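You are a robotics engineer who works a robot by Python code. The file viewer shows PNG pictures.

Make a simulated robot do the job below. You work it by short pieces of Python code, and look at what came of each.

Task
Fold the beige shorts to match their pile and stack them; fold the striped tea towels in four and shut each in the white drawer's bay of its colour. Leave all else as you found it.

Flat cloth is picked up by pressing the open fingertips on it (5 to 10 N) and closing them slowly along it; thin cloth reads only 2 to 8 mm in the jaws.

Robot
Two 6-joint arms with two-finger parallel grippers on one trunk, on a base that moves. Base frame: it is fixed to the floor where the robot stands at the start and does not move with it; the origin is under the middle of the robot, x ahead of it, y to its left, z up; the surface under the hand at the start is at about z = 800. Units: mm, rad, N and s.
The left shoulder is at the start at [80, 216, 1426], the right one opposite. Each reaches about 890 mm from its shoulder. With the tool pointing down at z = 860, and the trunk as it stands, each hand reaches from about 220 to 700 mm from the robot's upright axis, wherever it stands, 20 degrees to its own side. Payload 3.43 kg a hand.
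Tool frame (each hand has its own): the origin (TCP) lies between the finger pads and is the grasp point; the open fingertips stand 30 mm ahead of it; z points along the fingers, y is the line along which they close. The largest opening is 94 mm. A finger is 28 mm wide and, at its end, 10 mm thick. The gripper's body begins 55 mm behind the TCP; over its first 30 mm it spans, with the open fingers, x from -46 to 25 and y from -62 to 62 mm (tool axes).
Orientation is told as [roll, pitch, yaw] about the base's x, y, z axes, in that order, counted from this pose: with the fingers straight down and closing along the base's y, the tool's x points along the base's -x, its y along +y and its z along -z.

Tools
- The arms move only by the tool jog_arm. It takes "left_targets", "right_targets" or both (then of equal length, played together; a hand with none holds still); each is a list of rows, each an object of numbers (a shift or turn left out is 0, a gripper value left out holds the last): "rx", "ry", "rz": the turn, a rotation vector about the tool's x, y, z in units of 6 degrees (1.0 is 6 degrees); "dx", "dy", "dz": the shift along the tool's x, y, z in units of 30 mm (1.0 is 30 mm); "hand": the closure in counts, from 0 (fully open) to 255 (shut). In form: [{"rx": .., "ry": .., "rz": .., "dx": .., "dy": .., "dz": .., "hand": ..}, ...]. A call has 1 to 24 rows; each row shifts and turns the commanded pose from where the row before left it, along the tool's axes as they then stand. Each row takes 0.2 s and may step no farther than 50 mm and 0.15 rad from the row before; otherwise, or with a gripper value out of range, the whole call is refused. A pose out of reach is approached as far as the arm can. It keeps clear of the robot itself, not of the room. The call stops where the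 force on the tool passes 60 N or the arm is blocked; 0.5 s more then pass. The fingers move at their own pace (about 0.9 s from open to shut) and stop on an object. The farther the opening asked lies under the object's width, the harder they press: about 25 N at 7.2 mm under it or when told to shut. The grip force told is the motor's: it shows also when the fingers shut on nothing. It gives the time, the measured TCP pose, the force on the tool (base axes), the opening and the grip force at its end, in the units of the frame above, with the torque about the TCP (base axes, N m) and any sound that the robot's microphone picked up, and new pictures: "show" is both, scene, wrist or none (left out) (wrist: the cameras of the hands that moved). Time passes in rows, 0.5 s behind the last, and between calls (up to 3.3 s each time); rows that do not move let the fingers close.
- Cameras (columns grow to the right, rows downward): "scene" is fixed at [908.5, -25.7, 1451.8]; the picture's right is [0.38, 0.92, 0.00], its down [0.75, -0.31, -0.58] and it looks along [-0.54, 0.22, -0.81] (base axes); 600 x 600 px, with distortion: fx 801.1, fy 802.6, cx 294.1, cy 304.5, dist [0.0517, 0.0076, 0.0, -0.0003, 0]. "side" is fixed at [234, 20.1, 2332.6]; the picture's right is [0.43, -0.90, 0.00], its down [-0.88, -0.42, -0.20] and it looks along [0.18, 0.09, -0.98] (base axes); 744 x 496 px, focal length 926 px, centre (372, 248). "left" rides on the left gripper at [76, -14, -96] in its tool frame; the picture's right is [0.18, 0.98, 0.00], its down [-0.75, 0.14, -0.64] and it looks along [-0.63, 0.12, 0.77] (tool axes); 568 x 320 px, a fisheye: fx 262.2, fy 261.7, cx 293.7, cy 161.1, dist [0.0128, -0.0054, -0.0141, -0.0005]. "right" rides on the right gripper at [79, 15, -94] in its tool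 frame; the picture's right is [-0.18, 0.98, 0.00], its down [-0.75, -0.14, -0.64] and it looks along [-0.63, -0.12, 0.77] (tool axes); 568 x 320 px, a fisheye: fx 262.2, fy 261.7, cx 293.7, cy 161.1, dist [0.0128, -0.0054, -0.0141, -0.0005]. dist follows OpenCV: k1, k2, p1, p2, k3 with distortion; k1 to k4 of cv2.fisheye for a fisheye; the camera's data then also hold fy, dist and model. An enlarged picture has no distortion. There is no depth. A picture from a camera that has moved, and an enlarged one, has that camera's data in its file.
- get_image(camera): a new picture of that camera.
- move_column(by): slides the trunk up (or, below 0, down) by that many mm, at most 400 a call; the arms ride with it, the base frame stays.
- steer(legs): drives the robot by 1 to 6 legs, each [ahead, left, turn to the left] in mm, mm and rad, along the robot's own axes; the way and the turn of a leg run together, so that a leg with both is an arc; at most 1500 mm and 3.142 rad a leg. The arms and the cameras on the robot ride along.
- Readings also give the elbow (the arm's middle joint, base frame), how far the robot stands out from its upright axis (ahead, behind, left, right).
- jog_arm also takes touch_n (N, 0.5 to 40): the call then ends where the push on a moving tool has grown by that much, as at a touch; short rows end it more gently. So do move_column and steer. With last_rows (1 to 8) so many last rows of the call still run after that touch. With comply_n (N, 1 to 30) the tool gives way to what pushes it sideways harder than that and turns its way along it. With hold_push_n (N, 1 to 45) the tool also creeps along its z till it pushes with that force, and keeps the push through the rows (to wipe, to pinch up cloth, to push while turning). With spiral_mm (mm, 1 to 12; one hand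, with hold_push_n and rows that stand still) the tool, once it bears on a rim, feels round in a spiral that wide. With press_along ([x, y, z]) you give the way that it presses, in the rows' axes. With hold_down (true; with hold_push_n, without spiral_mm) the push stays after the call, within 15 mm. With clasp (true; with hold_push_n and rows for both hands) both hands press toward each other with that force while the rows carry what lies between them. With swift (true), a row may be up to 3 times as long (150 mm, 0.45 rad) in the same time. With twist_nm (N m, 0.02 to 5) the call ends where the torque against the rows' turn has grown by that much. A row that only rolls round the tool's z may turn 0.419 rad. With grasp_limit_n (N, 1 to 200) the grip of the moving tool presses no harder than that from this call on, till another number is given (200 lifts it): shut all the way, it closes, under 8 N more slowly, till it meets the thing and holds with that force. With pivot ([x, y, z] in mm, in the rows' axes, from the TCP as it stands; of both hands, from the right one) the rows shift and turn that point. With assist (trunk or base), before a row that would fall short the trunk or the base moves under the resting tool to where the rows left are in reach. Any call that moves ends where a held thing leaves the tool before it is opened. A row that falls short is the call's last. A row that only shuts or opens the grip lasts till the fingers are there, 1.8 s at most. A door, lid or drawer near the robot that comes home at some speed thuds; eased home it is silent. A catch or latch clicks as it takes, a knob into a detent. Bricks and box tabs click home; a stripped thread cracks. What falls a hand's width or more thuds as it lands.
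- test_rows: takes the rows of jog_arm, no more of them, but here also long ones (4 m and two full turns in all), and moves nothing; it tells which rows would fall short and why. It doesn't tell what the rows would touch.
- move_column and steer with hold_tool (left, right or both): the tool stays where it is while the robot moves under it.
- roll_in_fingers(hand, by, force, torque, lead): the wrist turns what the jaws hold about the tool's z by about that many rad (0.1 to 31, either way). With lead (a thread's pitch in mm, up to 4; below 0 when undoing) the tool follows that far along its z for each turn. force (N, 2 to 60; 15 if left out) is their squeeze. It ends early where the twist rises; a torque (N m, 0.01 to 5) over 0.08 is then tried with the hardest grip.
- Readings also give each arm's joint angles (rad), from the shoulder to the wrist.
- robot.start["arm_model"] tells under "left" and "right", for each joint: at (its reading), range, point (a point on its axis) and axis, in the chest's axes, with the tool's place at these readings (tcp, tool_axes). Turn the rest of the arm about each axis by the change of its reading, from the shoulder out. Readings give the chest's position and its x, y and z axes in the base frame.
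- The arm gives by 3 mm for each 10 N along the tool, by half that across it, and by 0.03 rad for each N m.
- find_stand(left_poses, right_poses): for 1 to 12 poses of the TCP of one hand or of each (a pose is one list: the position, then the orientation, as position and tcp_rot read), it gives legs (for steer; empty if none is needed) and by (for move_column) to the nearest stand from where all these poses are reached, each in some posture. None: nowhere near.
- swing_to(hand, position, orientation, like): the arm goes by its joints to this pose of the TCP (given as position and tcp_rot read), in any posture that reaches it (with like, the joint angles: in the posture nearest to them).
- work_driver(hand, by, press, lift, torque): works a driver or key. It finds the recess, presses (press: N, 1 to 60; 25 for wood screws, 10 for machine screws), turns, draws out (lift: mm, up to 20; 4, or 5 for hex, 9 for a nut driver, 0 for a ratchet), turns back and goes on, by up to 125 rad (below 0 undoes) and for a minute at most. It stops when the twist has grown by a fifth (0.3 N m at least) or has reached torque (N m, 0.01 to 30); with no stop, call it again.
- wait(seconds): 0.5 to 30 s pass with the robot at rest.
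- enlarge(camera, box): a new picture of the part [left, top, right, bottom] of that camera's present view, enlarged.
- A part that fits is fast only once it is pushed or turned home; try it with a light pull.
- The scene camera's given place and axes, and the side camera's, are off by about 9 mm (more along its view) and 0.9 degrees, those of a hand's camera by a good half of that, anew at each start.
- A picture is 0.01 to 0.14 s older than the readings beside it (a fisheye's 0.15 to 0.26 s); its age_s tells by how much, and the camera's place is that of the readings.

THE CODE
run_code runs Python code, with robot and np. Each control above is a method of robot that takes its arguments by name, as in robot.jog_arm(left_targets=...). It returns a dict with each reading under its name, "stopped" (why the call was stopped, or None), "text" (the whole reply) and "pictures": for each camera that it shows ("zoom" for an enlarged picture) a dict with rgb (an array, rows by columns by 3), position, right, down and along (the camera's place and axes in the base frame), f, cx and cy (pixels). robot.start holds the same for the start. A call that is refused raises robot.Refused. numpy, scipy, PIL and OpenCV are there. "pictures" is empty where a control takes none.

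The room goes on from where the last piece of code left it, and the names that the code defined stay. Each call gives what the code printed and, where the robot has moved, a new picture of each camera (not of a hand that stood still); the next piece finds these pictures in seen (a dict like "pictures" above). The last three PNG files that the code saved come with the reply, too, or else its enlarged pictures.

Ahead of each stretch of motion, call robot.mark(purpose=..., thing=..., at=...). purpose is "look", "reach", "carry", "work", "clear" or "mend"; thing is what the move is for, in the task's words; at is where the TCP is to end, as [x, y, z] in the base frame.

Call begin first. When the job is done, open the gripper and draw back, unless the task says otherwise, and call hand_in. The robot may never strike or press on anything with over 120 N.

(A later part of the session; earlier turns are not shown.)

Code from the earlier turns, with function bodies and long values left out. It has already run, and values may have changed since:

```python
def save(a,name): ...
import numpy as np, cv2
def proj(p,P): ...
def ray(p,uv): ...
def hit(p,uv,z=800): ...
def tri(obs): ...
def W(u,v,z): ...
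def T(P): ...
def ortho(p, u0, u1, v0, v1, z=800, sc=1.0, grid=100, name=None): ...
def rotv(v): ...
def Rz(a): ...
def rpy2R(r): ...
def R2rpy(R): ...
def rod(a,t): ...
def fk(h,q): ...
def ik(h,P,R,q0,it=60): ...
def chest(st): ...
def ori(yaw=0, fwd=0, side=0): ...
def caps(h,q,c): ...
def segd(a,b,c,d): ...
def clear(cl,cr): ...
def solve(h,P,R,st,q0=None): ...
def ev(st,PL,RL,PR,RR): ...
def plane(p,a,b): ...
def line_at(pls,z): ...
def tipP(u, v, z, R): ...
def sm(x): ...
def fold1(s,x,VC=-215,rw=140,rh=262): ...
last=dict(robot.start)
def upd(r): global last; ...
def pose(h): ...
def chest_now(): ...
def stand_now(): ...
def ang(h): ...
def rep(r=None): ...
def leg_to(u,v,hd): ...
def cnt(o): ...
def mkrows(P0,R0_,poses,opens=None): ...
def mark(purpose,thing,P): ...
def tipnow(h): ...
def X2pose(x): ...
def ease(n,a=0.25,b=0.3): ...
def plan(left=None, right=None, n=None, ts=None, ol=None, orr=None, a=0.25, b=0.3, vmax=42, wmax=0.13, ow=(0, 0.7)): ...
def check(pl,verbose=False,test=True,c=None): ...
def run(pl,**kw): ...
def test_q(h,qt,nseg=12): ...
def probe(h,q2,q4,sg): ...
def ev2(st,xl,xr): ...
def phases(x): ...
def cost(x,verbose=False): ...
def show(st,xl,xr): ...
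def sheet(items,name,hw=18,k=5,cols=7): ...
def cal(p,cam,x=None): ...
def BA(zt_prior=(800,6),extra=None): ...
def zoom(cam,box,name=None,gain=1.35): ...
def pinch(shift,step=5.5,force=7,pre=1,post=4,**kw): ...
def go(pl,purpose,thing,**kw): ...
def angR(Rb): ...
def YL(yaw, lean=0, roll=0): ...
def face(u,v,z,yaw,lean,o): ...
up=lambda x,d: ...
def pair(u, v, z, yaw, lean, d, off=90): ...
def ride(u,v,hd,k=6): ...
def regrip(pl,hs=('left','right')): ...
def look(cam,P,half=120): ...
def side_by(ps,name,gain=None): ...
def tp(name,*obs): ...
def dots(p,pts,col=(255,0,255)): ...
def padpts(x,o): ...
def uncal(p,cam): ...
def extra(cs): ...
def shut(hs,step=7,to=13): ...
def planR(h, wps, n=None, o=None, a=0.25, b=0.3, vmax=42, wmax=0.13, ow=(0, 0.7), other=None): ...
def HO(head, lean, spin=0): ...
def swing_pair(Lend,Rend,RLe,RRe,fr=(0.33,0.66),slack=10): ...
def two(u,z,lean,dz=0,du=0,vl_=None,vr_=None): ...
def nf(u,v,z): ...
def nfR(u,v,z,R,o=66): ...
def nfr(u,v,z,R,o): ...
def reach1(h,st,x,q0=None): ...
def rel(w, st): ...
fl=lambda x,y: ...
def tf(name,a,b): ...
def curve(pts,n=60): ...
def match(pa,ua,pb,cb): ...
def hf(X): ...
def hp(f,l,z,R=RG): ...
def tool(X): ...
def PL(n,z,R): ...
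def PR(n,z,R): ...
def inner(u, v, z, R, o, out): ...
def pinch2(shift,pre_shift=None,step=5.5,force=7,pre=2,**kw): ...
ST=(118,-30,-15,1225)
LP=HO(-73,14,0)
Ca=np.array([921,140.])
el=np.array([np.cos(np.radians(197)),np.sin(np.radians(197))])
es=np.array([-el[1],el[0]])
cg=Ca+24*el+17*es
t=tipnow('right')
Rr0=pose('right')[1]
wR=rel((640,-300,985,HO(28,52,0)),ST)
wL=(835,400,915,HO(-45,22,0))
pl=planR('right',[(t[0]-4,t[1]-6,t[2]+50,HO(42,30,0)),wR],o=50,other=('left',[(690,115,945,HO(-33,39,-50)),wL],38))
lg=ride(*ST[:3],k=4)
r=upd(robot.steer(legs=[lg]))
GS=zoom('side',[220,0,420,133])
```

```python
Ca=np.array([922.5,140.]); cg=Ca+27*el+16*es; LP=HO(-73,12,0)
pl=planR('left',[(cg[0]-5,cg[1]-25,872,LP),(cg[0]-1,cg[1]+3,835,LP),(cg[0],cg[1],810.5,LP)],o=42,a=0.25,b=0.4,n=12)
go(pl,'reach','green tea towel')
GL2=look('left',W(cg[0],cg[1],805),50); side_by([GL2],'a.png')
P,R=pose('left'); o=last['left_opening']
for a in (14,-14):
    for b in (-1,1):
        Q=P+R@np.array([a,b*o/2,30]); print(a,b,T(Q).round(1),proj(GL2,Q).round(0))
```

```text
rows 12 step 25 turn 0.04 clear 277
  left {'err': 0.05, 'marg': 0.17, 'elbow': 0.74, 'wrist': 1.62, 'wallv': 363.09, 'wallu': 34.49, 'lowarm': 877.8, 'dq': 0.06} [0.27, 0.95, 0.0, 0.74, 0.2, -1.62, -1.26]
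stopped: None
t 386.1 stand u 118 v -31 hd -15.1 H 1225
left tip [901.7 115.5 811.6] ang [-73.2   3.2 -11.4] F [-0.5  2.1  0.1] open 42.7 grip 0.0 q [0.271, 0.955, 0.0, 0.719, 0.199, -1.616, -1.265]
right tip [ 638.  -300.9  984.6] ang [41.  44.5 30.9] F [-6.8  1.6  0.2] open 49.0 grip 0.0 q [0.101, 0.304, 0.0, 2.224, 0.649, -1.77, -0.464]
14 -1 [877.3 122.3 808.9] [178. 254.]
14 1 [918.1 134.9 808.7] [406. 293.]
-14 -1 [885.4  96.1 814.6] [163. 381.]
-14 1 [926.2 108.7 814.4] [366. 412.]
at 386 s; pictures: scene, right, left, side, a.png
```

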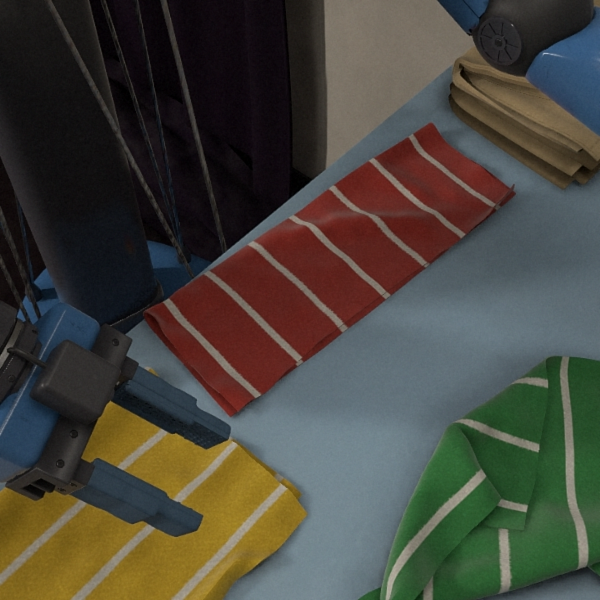

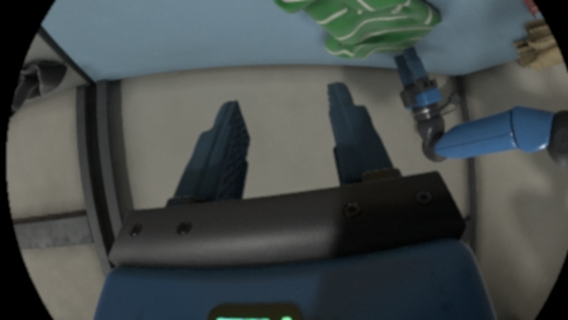

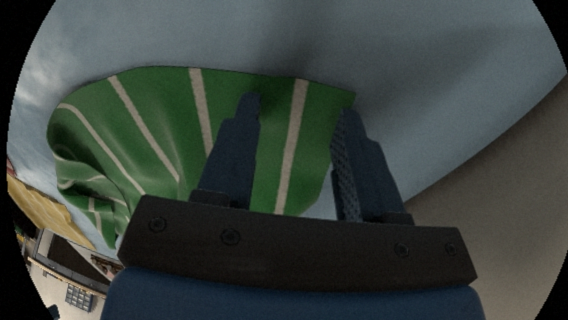

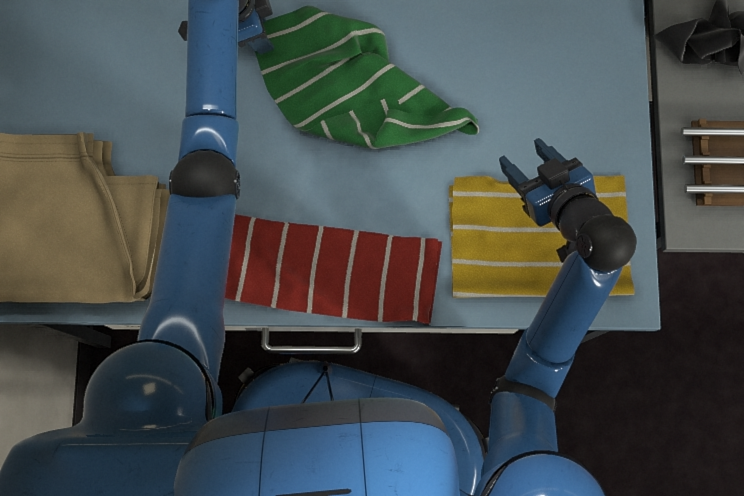

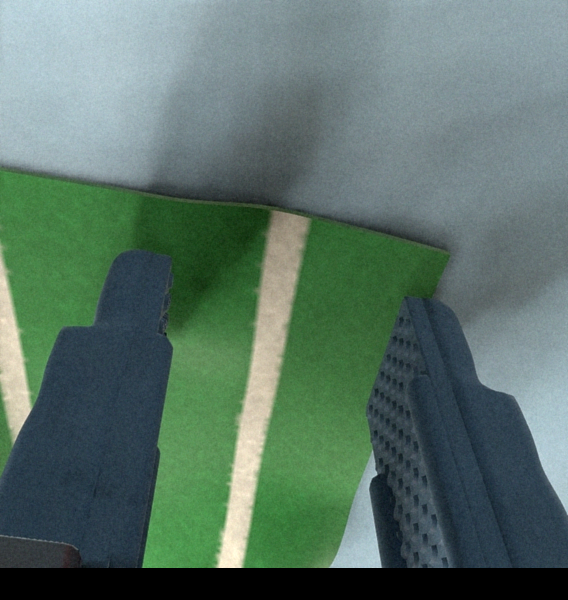

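```python
print(T(hit(GL2,(451,253),801.5)),T(hit(GL2,(290,213),801.5)),T(hit(GL2,(335,560),802)))
mark('reach','green tea towel',W(cg[0]+12,cg[1]+4,804)-30*LP[:,2])
r=pinch2({'left':-el*13}); rep(r)
GL2=look('left',W(cg[0]+12,cg[1]+4,805),40); side_by([GL2],'a.png')
```

```text
[923.7 142.3 801.5] [893.1 135.1 801.5] [964.5  34.7 802. ]
stopped: None
t 393.6 stand u 117 v -31 hd -15.1 H 1225
left tip [915.5 116.4 804.3] ang [-73.2   4.  -11.3] F [-1.5  2.   6.7] open 4.8 grip 5.4 q [0.272, 1.044, 0.0, 0.513, 0.199, -1.491, -1.29]
right tip [ 636.9 -301.   985.1] ang [41.  44.5 31. ] F [-4.6  1.1 -0.2] open 49.0 grip 0.1 q [0.101, 0.304, 0.0, 2.224, 0.649, -1.77, -0.464]
at 394 s; pictures: scene, left, side, a.png
```

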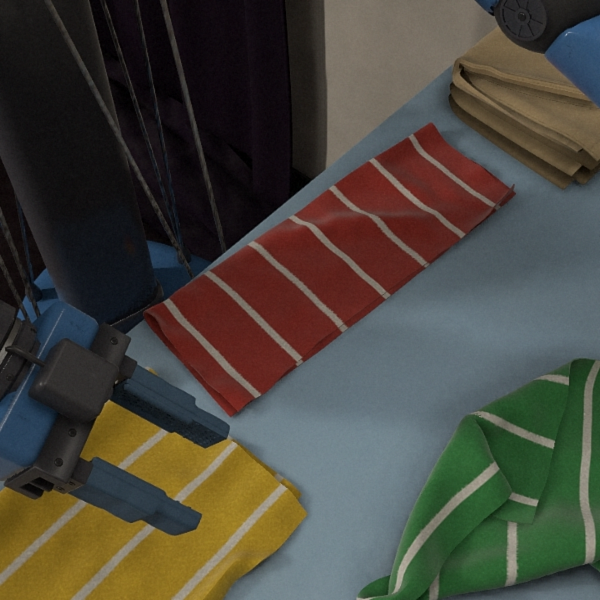

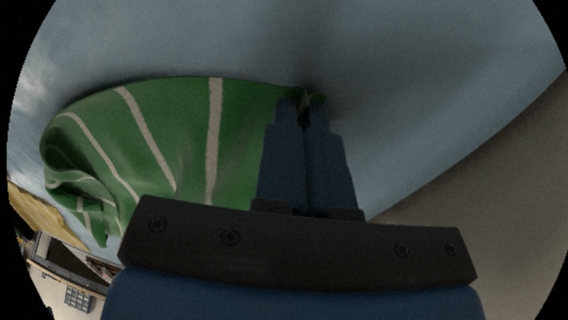

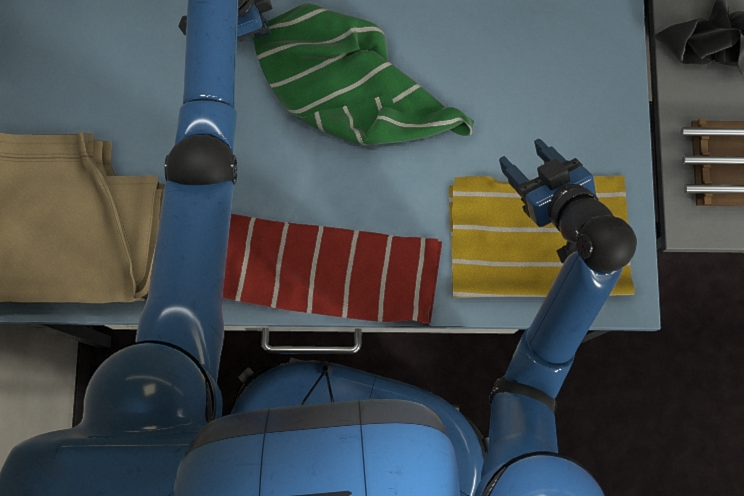

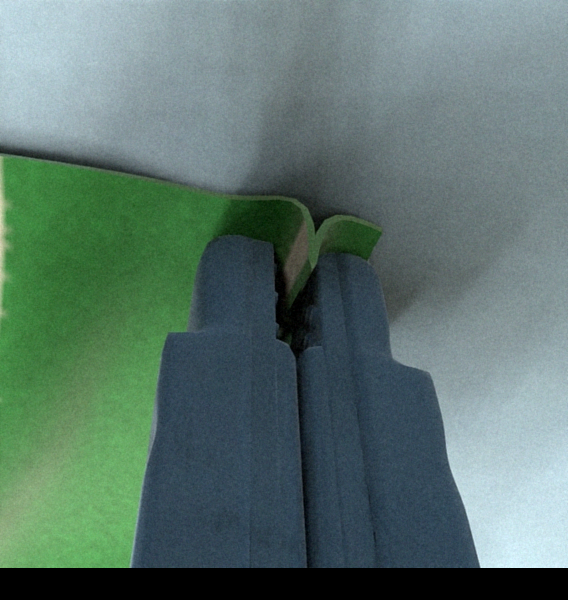

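```python
r=upd(robot.jog_arm(left_targets=[{'hand':255}],grasp_limit_n=30)); print(last['left_opening'],last['left_grip_force'],last['time_s'])
if last['left_grip_force']<15:
    r=upd(robot.jog_arm(left_targets=[{'hand':cnt(7.5)},{'hand':255}],grasp_limit_n=200)); print(last['left_opening'],last['left_grip_force'],last['time_s'])
GL2=look('left',W(cg[0]+12,cg[1]+4,805),40); side_by([GL2],'a.png')
```

```text
4.8 5.0 393.9
2.4 22.7 395.9
at 396 s; pictures: scene, side, a.png
```

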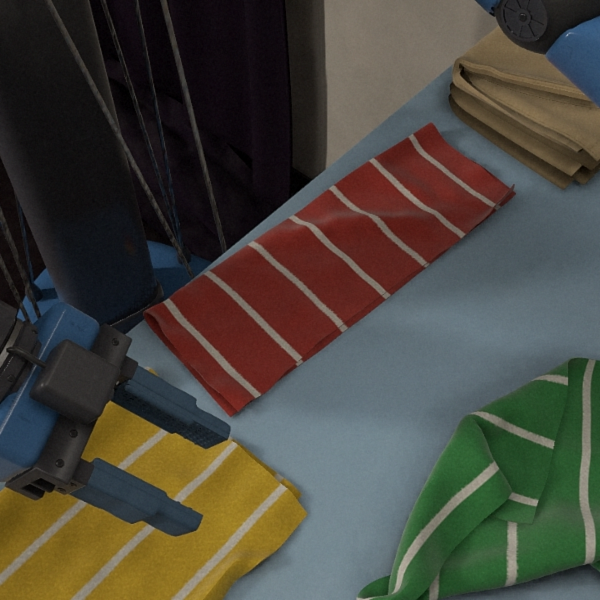

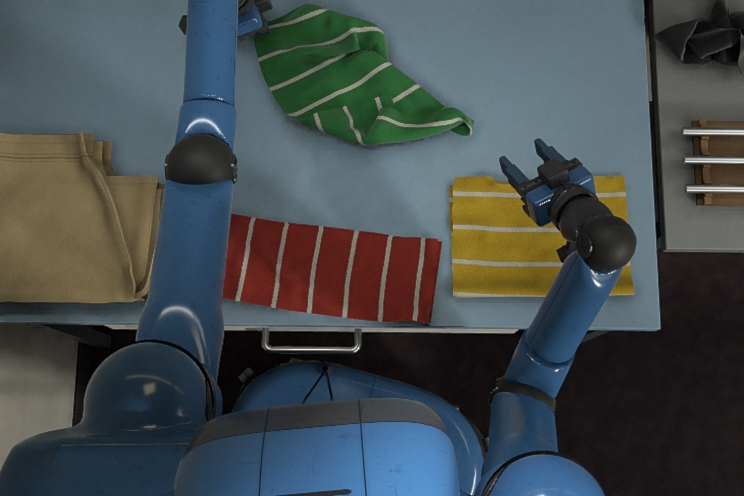

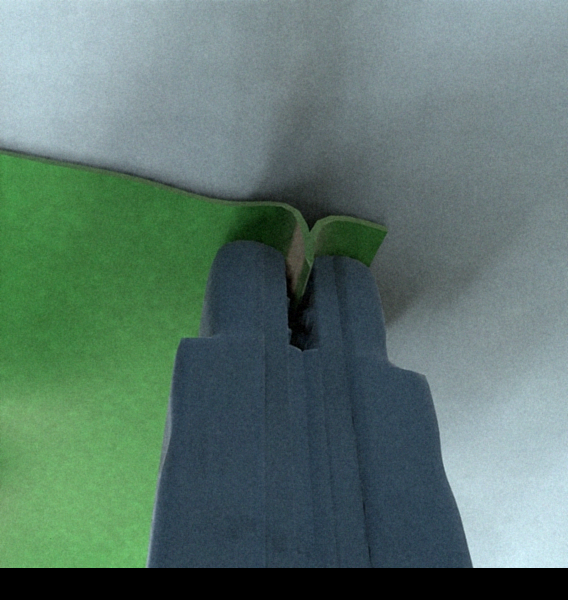

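```python
pl=planR('left',[(910,122,835,LP),(850,190,915,HO(-50,26,-26)),(790,250,975,HO(-25,38,-58))],a=0.3,b=0.25,n=14)
go(pl,'carry','green tea towel')
GS=zoom('side',[140,0,480,200]); GA2=look('right',W(820,60,850),220); GC=zoom('scene',[350,200,600,600])
side_by([GS],'a.png'); q=dict(GA2); q['rgb']=GA2['rgb'][::-1,::-1]; side_by([q,GC],'b.png')
```

```text
rows 14 step 26 turn 0.08 clear 327
  left {'err': 0.03, 'marg': 0.05, 'elbow': 0.54, 'wrist': 1.51, 'wallv': 222.75, 'wallu': 21.05, 'lowarm': 876.08, 'dq': 0.17} [0.63, 0.53, 0.0, 1.96, 0.49, -1.94, -1.5]
stopped: None
t 399.1 stand u 118 v -31 hd -15.1 H 1225
left tip [790.5 251.6 971.5] ang [-88.7  33.5 -18.2] F [-0.3  1.3  0.4] open 2.4 grip 22.8 q [0.627, 0.525, 0.0, 1.955, 0.49, -1.944, -1.506]
right tip [ 637.9 -300.9  984.7] ang [41.  44.5 31. ] F [-7.   0.7  0.8] open 49.0 grip 0.1 q [0.101, 0.304, 0.0, 2.224, 0.649, -1.77, -0.464]
at 399 s; pictures: scene, left, side, a.png, b.png
```

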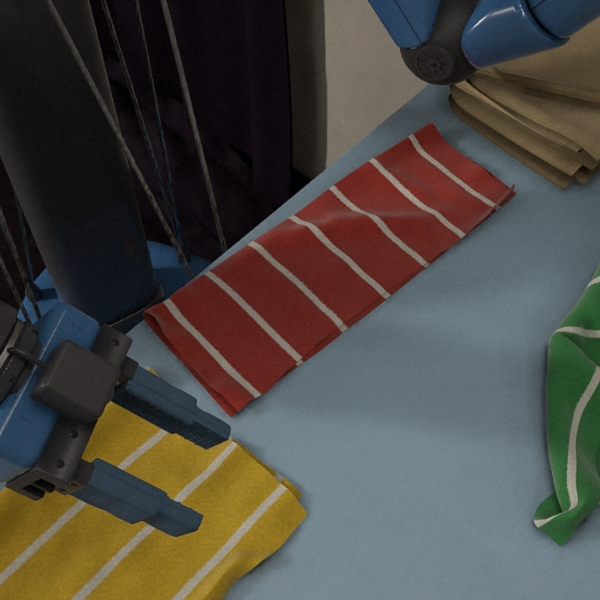

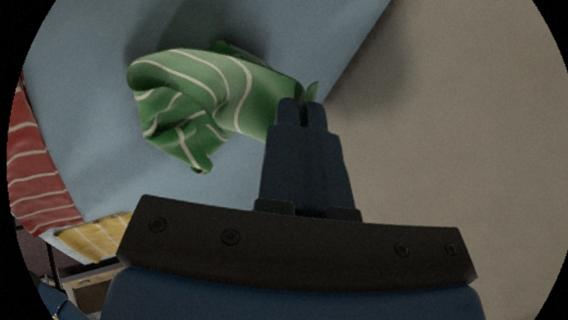

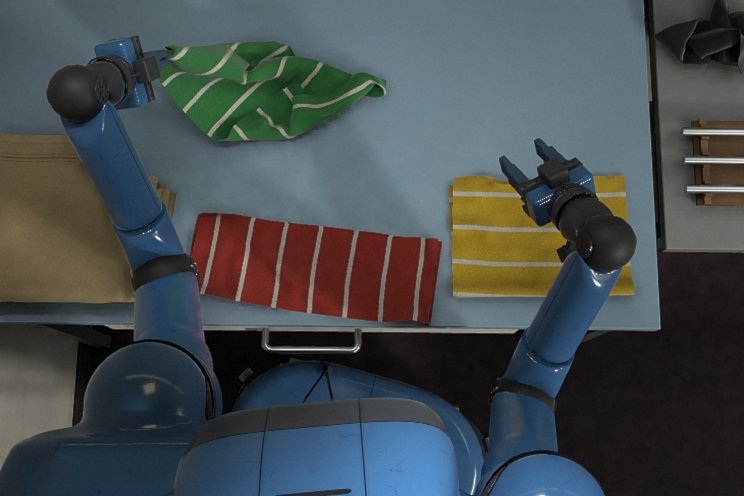

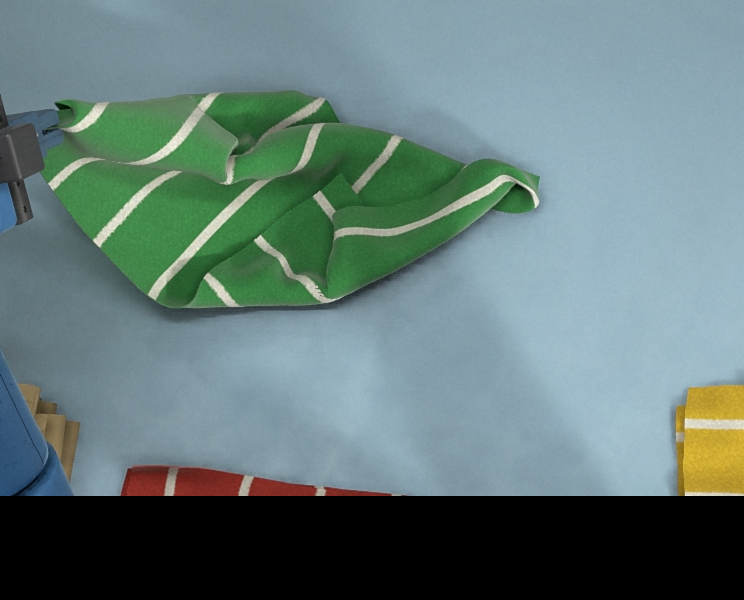

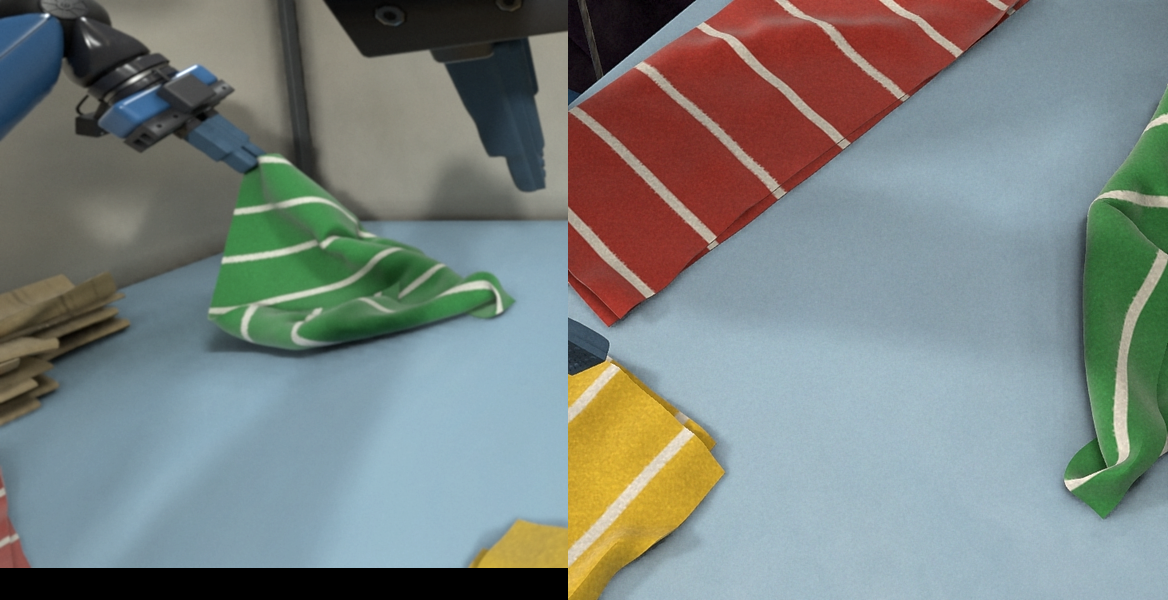

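```python
RH=HO(-5,70,-125)
mark('carry','green tea towel',W(725,0,1320)-30*RH[:,2])
r=upd(robot.move_column(by=235))
tr=tipnow('right'); print(tr)
pl=planR('left',[(725,0,1320,RH)],a=0.35,b=0.45,n=20,other=('right',[(600,-215,1050,HO(45,68,0))],56))
go(pl,'carry','green tea towel',at='left')
r=upd(robot.wait(seconds=1.0))
GA2=look('right',W(725,0,1030),260); GC=zoom('scene',[400,0,600,450]); GS=zoom('side',[220,0,440,200])
q=dict(GA2); q['rgb']=GA2['rgb'][::-1,::-1]; side_by([q,GC],'a.png'); side_by([GS],'b.png')
```

```text
[ 638.3 -300.6 1219.5   41.    44.5   31. ]
rows 20 step 20 turn 0.08 clear 254
  left {'err': 0.05, 'marg': 0.07, 'elbow': 1.96, 'wrist': 1.56, 'wallv': 223.3, 'wallu': 195.43, 'lowarm': 1068.76, 'dq': 0.07} [-0.23, 0.27, 0.0, 2.48, -0.38, -1.56, -2.03]
  right {'err': 0.04, 'marg': 0.24, 'elbow': 1.9, 'wrist': 1.27, 'wallv': 801.84, 'wallu': 349.48, 'lowarm': 997.63, 'dq': 0.05} [0.08, -0.08, 0.0, 1.9, 1.07, -1.27, -1.16]
stopped: None
t 407.3 stand u 118 v -31 hd -15.1 H 1460
left tip [ 724.     0.3 1321.9] ang [-139.4   69.5  -13.8] F [-0.8  0.   0.1] open 2.4 grip 22.8 q [-0.232, 0.276, 0.0, 2.484, -0.38, -1.562, -2.03]
right tip [ 599.  -215.6 1050.2] ang [69.2 41.1 60.4] F [-3.7  3.5  0.3] open 55.0 grip 0.1 q [0.08, -0.08, 0.0, 1.901, 1.07, -1.272, -1.152]
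at 409 s; pictures: scene, right, left, side, a.png, b.png
```

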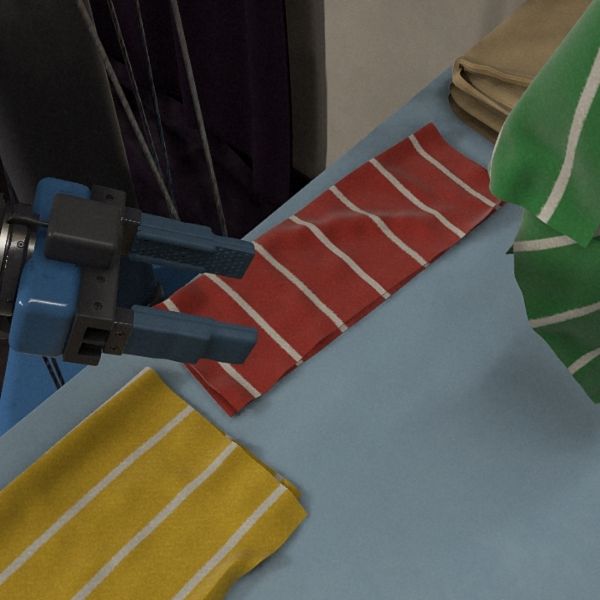

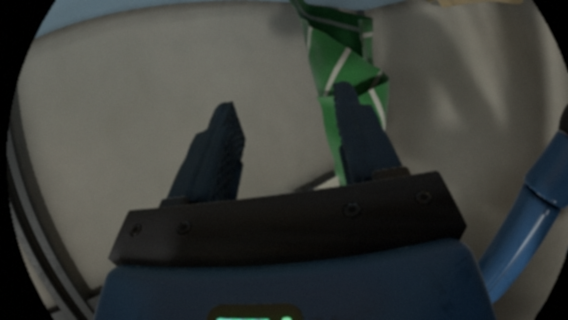

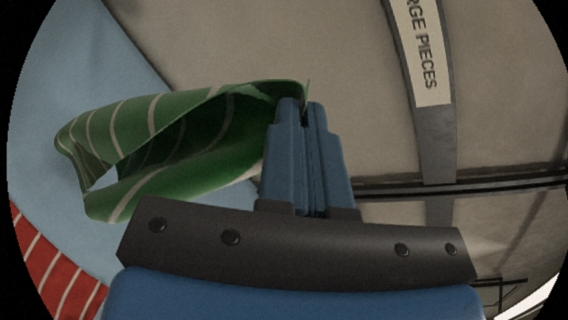

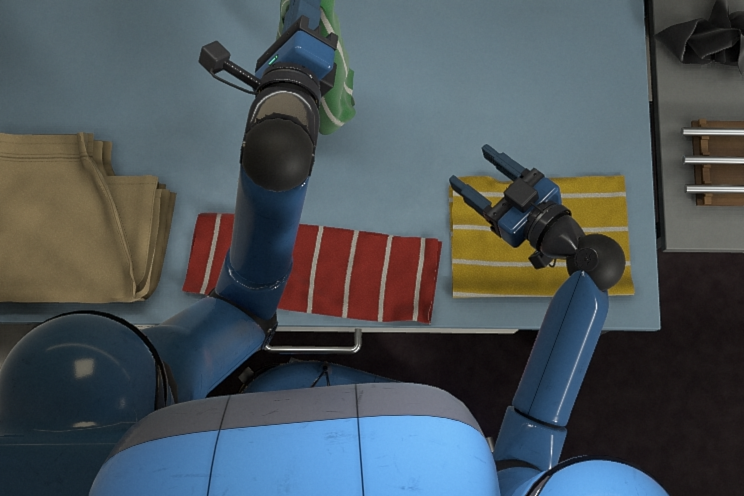

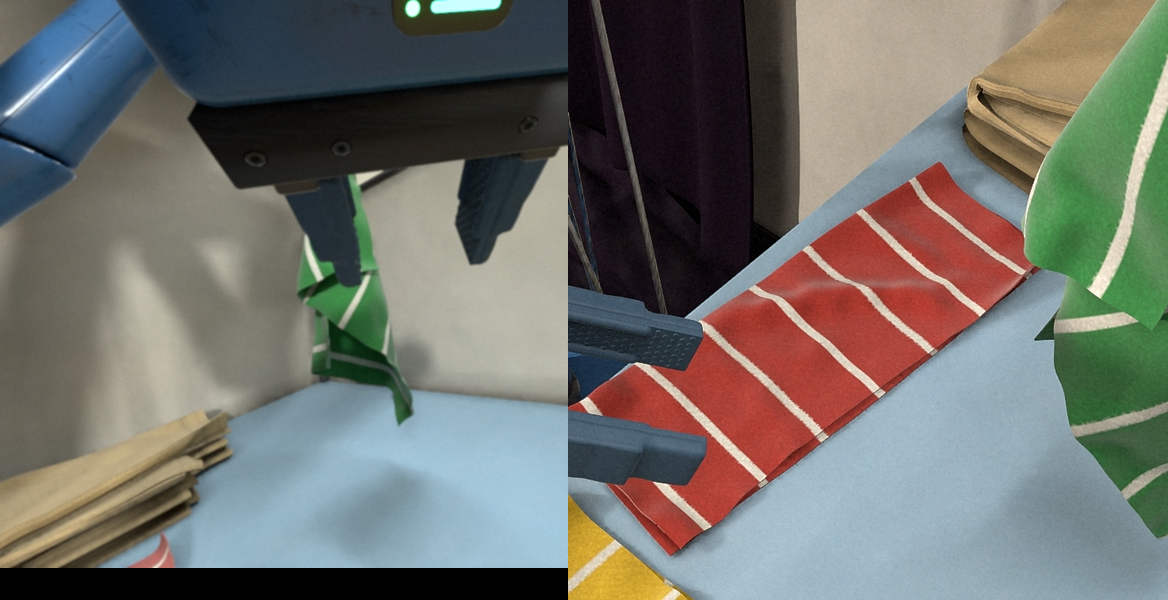

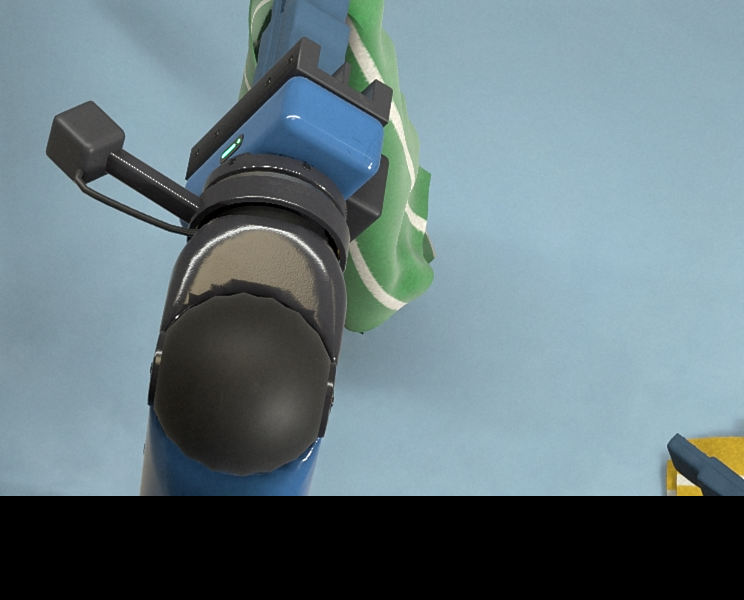

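```python
GA2=zoom('right',[290,20,410,140]); GC=zoom('scene',[470,100,600,300]); GS=zoom('side',[290,30,400,150]); GL2=zoom('left',[40,70,260,250])
q=dict(GA2); q['rgb']=GA2['rgb'][::-1,::-1]; side_by([q,GC],'a.png'); side_by([GS,GL2],'b.png')
```

```text
at 413 s; pictures: a.png, b.png
```

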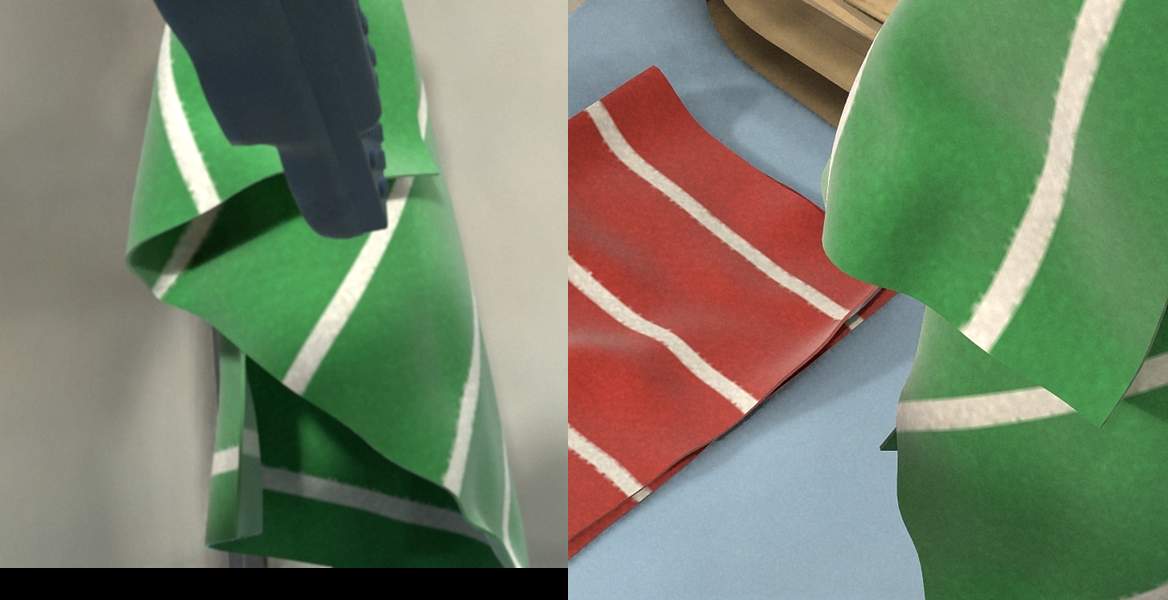

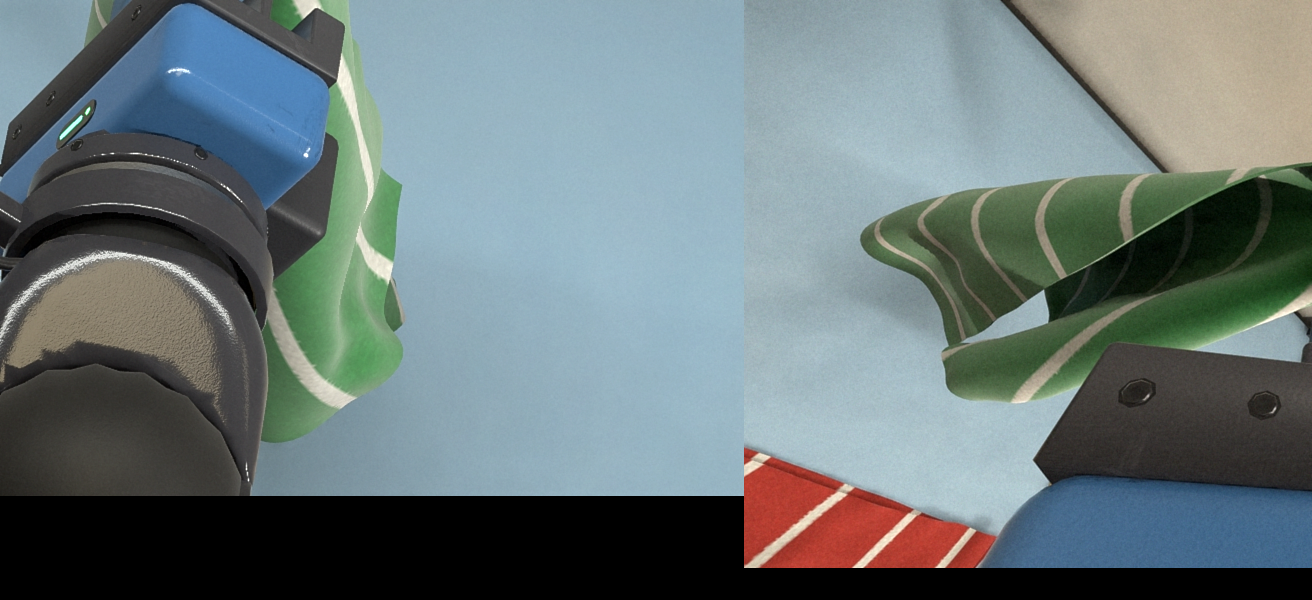

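```python
tp('Cb',(GA2,fl(441,175)),(GC,(1102-568,428)),(GS,(403,184)))
tp('Cb st1',(GC,(976-568,342)),(GS,(386,273)))
tp('st2',(GA2,fl(210,207)),(GS,(347,402)))
tp('st4',(GA2,fl(295,388)),(GC,(898-568,417)))
tp('bulge',(GA2,fl(275,175)),(GC,(840-568,268)),(GS,(402,355)))
```

```text
Cb [ 730.6  -50.4 1060.6] [3.1, 3.0, 1.1]
Cb st1 [ 696.5  -45.1 1062.1] [0.5, 0.5]
st2 [ 652.8  -33.8 1057.7] [2.3, 2.3]
st4 [ 680.8  -27.4 1004.9] [2.6, 2.6]
bulge [ 665.3  -50.9 1065.2] [1.9, 2.1, 0.5]
at 413 s; pictures: none, as the robot has not moved
```

```python
s=stand_now(); ST=(s[0],s[1],np.degrees(s[2]),s[3])
for hd in (-60,-75,-90):
  for P in [(724,0,1322),(740,40,1322),(700,60,1322)]:
    q,e,m,lo=reach1('left',ST,(*P,HO(hd,70,-125))); print(hd,P,round(e,1),round(m,2),np.round(q,2))
for hd in (80,95,105):
  for P in [(690,-20,1075),(700,20,1075)]:
    q,e,m,lo=reach1('right',ST,(*P,HO(hd,82,0))); print('R',hd,P,round(e,1),round(m,2),np.round(q,2))
```

```text
-60 (724, 0, 1322) 0.0 0.32 [ 0.4  0.4  0.   2.2  1.  -1.7 -2.6]
-60 (740, 40, 1322) 0.0 0.3 [ 0.5  0.5  0.   2.1  1.1 -1.7 -2.7]
-60 (700, 60, 1322) 0.0 0.24 [ 0.5  0.4  0.   2.3  1.2 -1.8 -2.7]
-75 (724, 0, 1322) 0.0 0.21 [ 0.4  0.5  0.   2.   1.3 -1.8 -2.8]
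-75 (740, 40, 1322) 0.0 0.15 [ 0.5  0.6  0.   1.9  1.3 -1.8 -2.9]
-75 (700, 60, 1322) 0.0 0.13 [ 0.6  0.5  0.   2.1  1.4 -1.9 -2.8]
-90 (724, 0, 1322) 0.0 0.06 [ 0.4  0.6  0.   1.8  1.4 -1.9 -2.9]
-90 (740, 40, 1322) 0.0 -0.0 [ 0.5  0.7  0.   1.7  1.5 -2.  -3. ]
-90 (700, 60, 1322) 0.0 -0.0 [ 0.5  0.6  0.   1.9  1.5 -2.  -2.9]
R 80 (690, -20, 1075) 0.0 0.63 [-0.3  0.5  0.   1.1  1.4 -1.4 -1.6]
R 80 (700, 20, 1075) 0.0 0.71 [-0.4  0.5  0.   1.   1.4 -1.3 -1.6]
R 95 (690, -20, 1075) 0.0 0.4 [-0.3  0.7  0.   0.6  1.4 -1.6 -1.8]
R 95 (700, 20, 1075) 0.0 0.36 [-0.3  0.8  0.   0.4  1.4 -1.5 -1.9]
R 105 (690, -20, 1075) 185.2 0.22 [-0.3  1.2  0.   0.2  1.3 -1.7 -2.3]
R 105 (700, 20, 1075) 87.5 0.22 [-0.3  1.1  0.   0.2  1.4 -1.7 -2.1]
at 413 s; pictures: none, as the robot has not moved
```

```python
RG=HO(90,82,0)
pl=planR('left',[(708,-8,1322,HO(-75,70,-125))],a=0.35,b=0.45,n=22,other=('right',[(662,-140,1072,RG)],52))
go(pl,'reach','green tea towel',at='right')
r=upd(robot.wait(seconds=1.2))
GA2=look('right',W(665,-30,1075),110); GC=zoom('scene',[400,0,600,300]); GS=zoom('side',[260,40,420,190])
q=dict(GA2); q['rgb']=GA2['rgb'][::-1,::-1]; side_by([q,GC],'a.png'); side_by([GS],'b.png')
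```

```text
rows 22 step 7 turn 0.08 clear 247
  left {'err': 0.01, 'marg': 0.04, 'elbow': 2.09, 'wrist': 1.55, 'wallv': 355.71, 'wallu': 227.72, 'lowarm': 1066.26, 'dq': 0.13} [0.38, 0.48, 0.0, 2.09, 1.26, -1.79, -2.76]
  right {'err': 0.05, 'marg': 0.24, 'elbow': 0.92, 'wrist': 1.28, 'wallv': 731.85, 'wallu': 268.01, 'lowarm': 984.58, 'dq': 0.07} [-0.05, 0.55, 0.0, 0.92, 1.41, -1.77, -1.7]
stopped: None
t 417.4 stand u 118 v -31 hd -15.1 H 1460
left tip [ 707.9   -8.4 1322.3] ang [150.4  14.  -69.1] F [ 0.1  1.5 -0.5] open 2.4 grip 22.2 q [0.382, 0.482, 0.0, 2.094, 1.26, -1.794, -2.756]
right tip [ 661.8 -139.5 1071.7] ang [89.9 -0.1 81.5] F [-2.4  0.7  1.7] open 51.8 grip 0.1 q [-0.052, 0.553, 0.0, 0.932, 1.401, -1.768, -1.688]
at 419 s; pictures: scene, right, left, side, a.png, b.png
```

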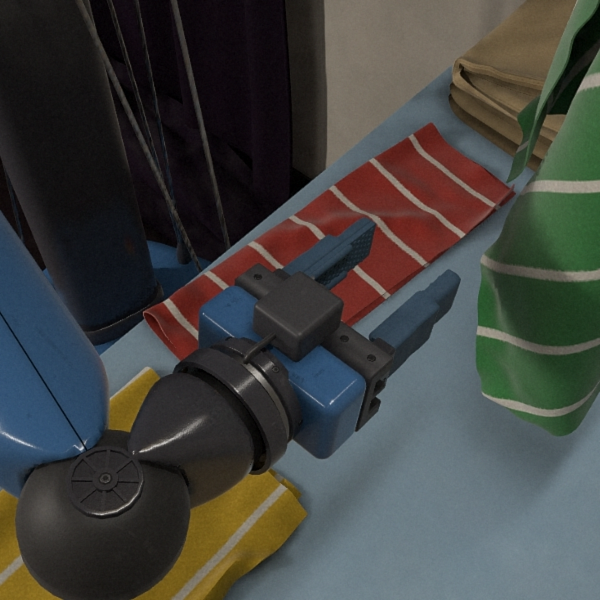

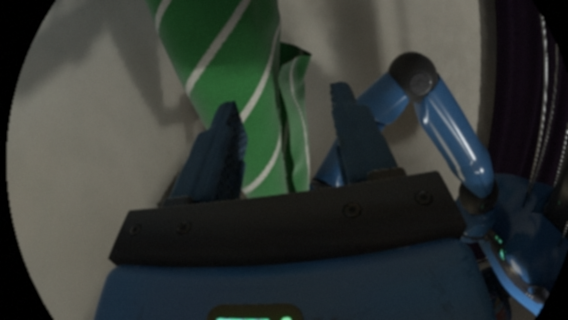

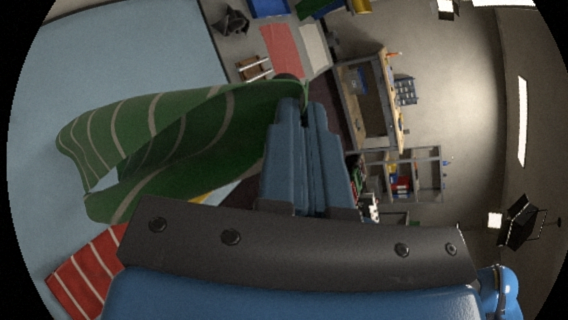

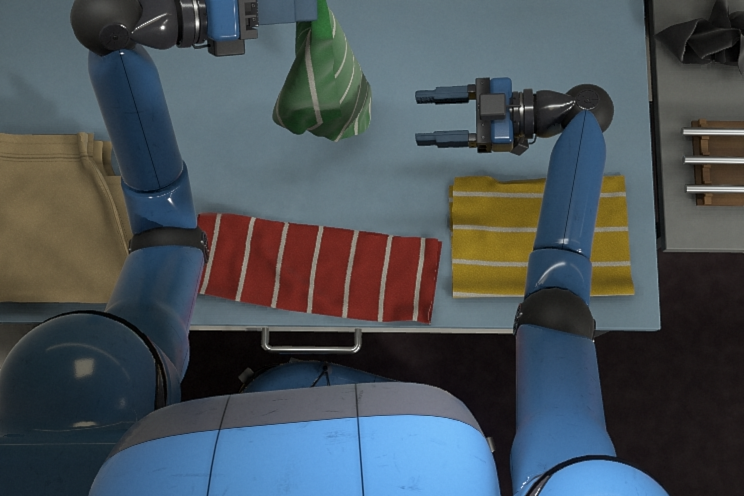

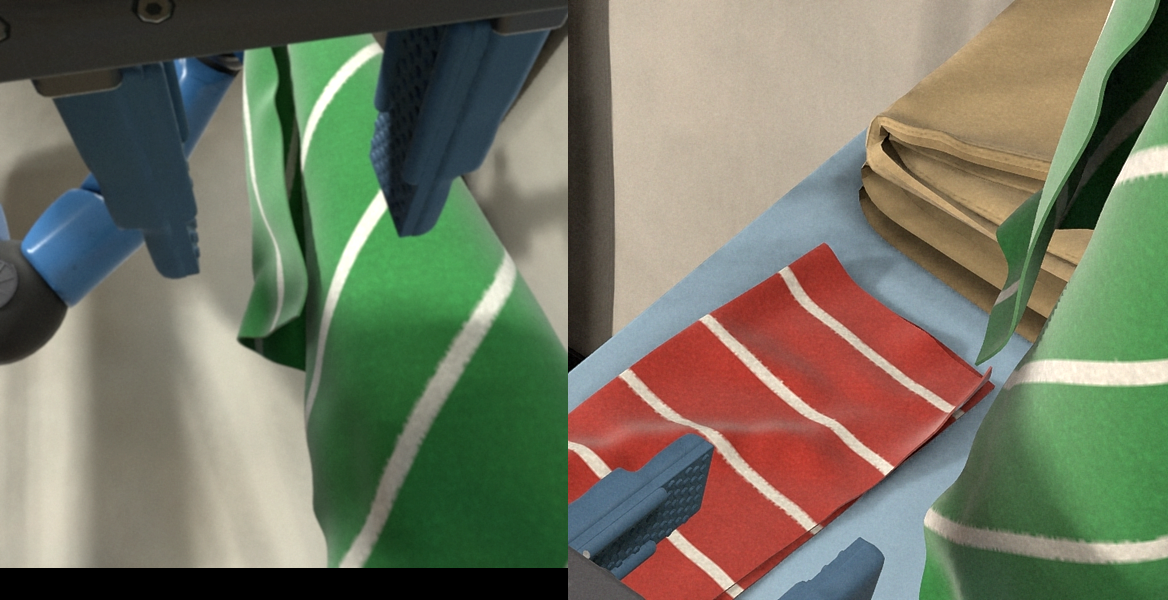

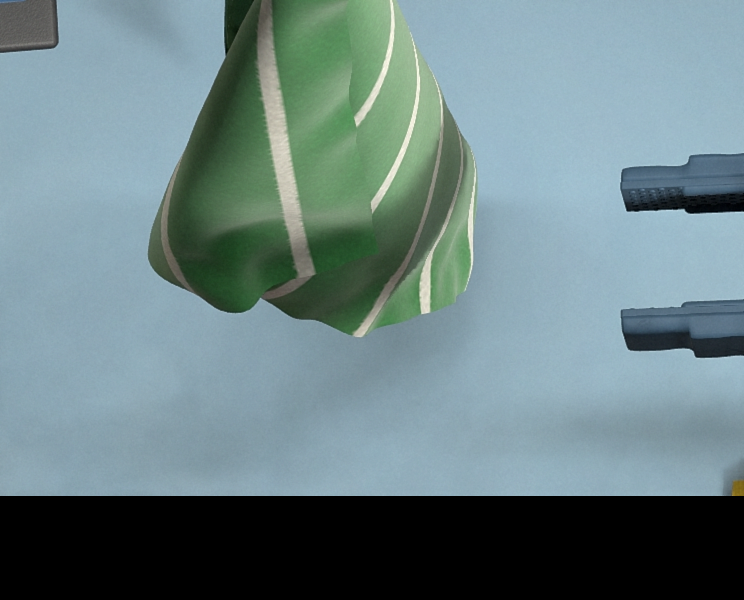

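```python
GA2=zoom('right',[255,30,335,130]); GC=zoom('scene',[490,40,590,200]); GS=zoom('side',[295,85,355,145])
q=dict(GA2); q['rgb']=GA2['rgb'][::-1,::-1]; side_by([q,GC],'a.png'); side_by([GS],'b.png')
```

```text
at 419 s; pictures: a.png, b.png
```

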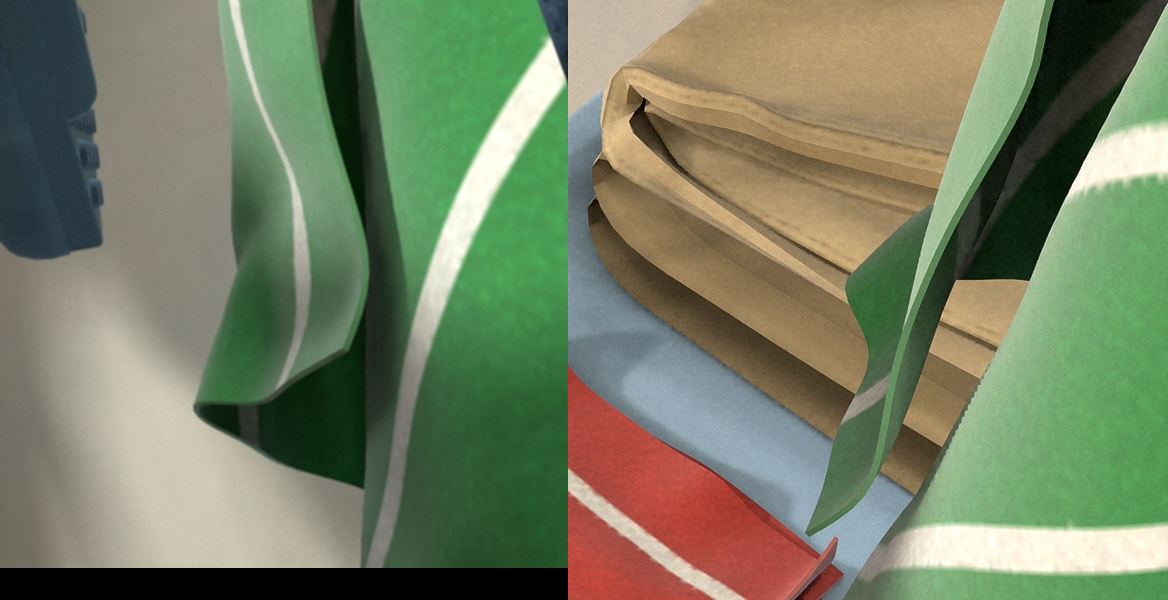

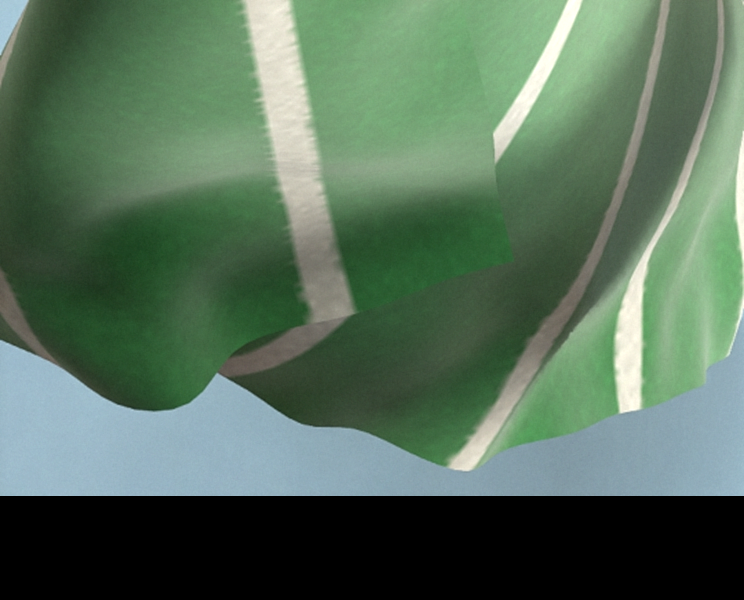

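```python
X=tp('Cb',(GA2,fl(347,350)),(GC,(808-568,534)),(GS,(513,263)))
tp('st1',(GA2,fl(280,390)),(GC,(848-568,422)),(GS,(332,319)))
cb=[(x-568,y) for x,y in curve([(808,534),(872,482),(890,410),(912,320),(945,230),(1000,135),(1040,60),(1050,0)],150)]
for a in [(364,300),(364,240),(345,160),(322,90),(312,20)]: print(a,match(GA2,fl(*a),GC,cb))
print('body',[T(hit(GA2,fl(*uv),z)).round(0) for uv,z in [((368,330),1066),((365,200),1090)]])
d=ray(GA2,fl(368,300)); p0=GA2['position']
for s_ in (180,200,220,240): print(T(p0+d*s_).round(0))
print(T(GA2['position']))
```

```text
Cb [ 667.3  -36.  1061.4] [3.1, 1.9, 2.3]
st1 [ 656.6   -5.6 1061.2] [2.3, 0.9, 1.8]
(364, 300) (array([ 673.8,  -26.7, 1071.5]), [2.5, 2.5], array([303., 483.]))
(364, 240) (array([ 675.6,  -37. , 1079.4]), [1.7, 1.7], array([293., 491.]))
(345, 160) (array([ 676.4,  -40.8, 1092.8]), [0.1, 0.1], array([310., 456.]))
(322, 90) (array([ 675.1,  -39.2, 1107.5]), [0.0, 0.0], array([329., 382.]))
(312, 20) (array([ 675.6,  -42.2, 1120.8]), [0.0, 0.0], array([341., 331.]))
body [array([ 676.,  -22., 1066.]), array([ 681.,  -22., 1090.])]
[ 668. -103. 1055.]
[ 670.  -84. 1059.]
[ 672.  -64. 1063.]
[ 675.  -45. 1067.]
[ 647.1 -278.6 1019.1]
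at 419 s; pictures: none, as the robot has not moved
```

```python
RG=HO(97,82,0); zt=T(RG[:,2])
c=np.array([664.,-9,1074])
pl=planR('right',[(*(c-zt*55),RG),(*c,RG)],o=31,n=12,a=0.2,b=0.5,ow=(0,0.5))
r=go(pl,'reach','green tea towel')
GA2=zoom('right',[235,40,355,170]); GC=zoom('scene',[470,40,600,240]); GS=zoom('side',[280,75,380,165])
q=dict(GA2); q['rgb']=GA2['rgb'][::-1,::-1]; side_by([q,GC],'a.png'); side_by([GS],'b.png')
```

```text
rows 12 step 15 turn 0.03 clear 190
  right {'err': 0.04, 'marg': 0.24, 'elbow': 0.76, 'wrist': 1.63, 'wallv': 600.74, 'wallu': 246.57, 'lowarm': 986.57, 'dq': 0.04} [-0.3, 0.64, 0.0, 0.79, 1.42, -1.63, -1.73]
stopped: None
t 421.2 stand u 118 v -31 hd -15.1 H 1460
left tip [ 707.8   -8.3 1322.4] ang [150.4  14.1 -69. ] F [ 0.   1.5 -0.4] open 2.4 grip 22.9 q [0.382, 0.482, 0.0, 2.094, 1.26, -1.794, -2.756]
right tip [ 664.    -9.  1074.5] ang [91.1 -7.1 81.9] F [-3.   0.8  0.8] open 31.0 grip 0.0 q [-0.298, 0.635, 0.0, 0.791, 1.419, -1.637, -1.73]
at 422 s; pictures: scene, right, side, a.png, b.png
```

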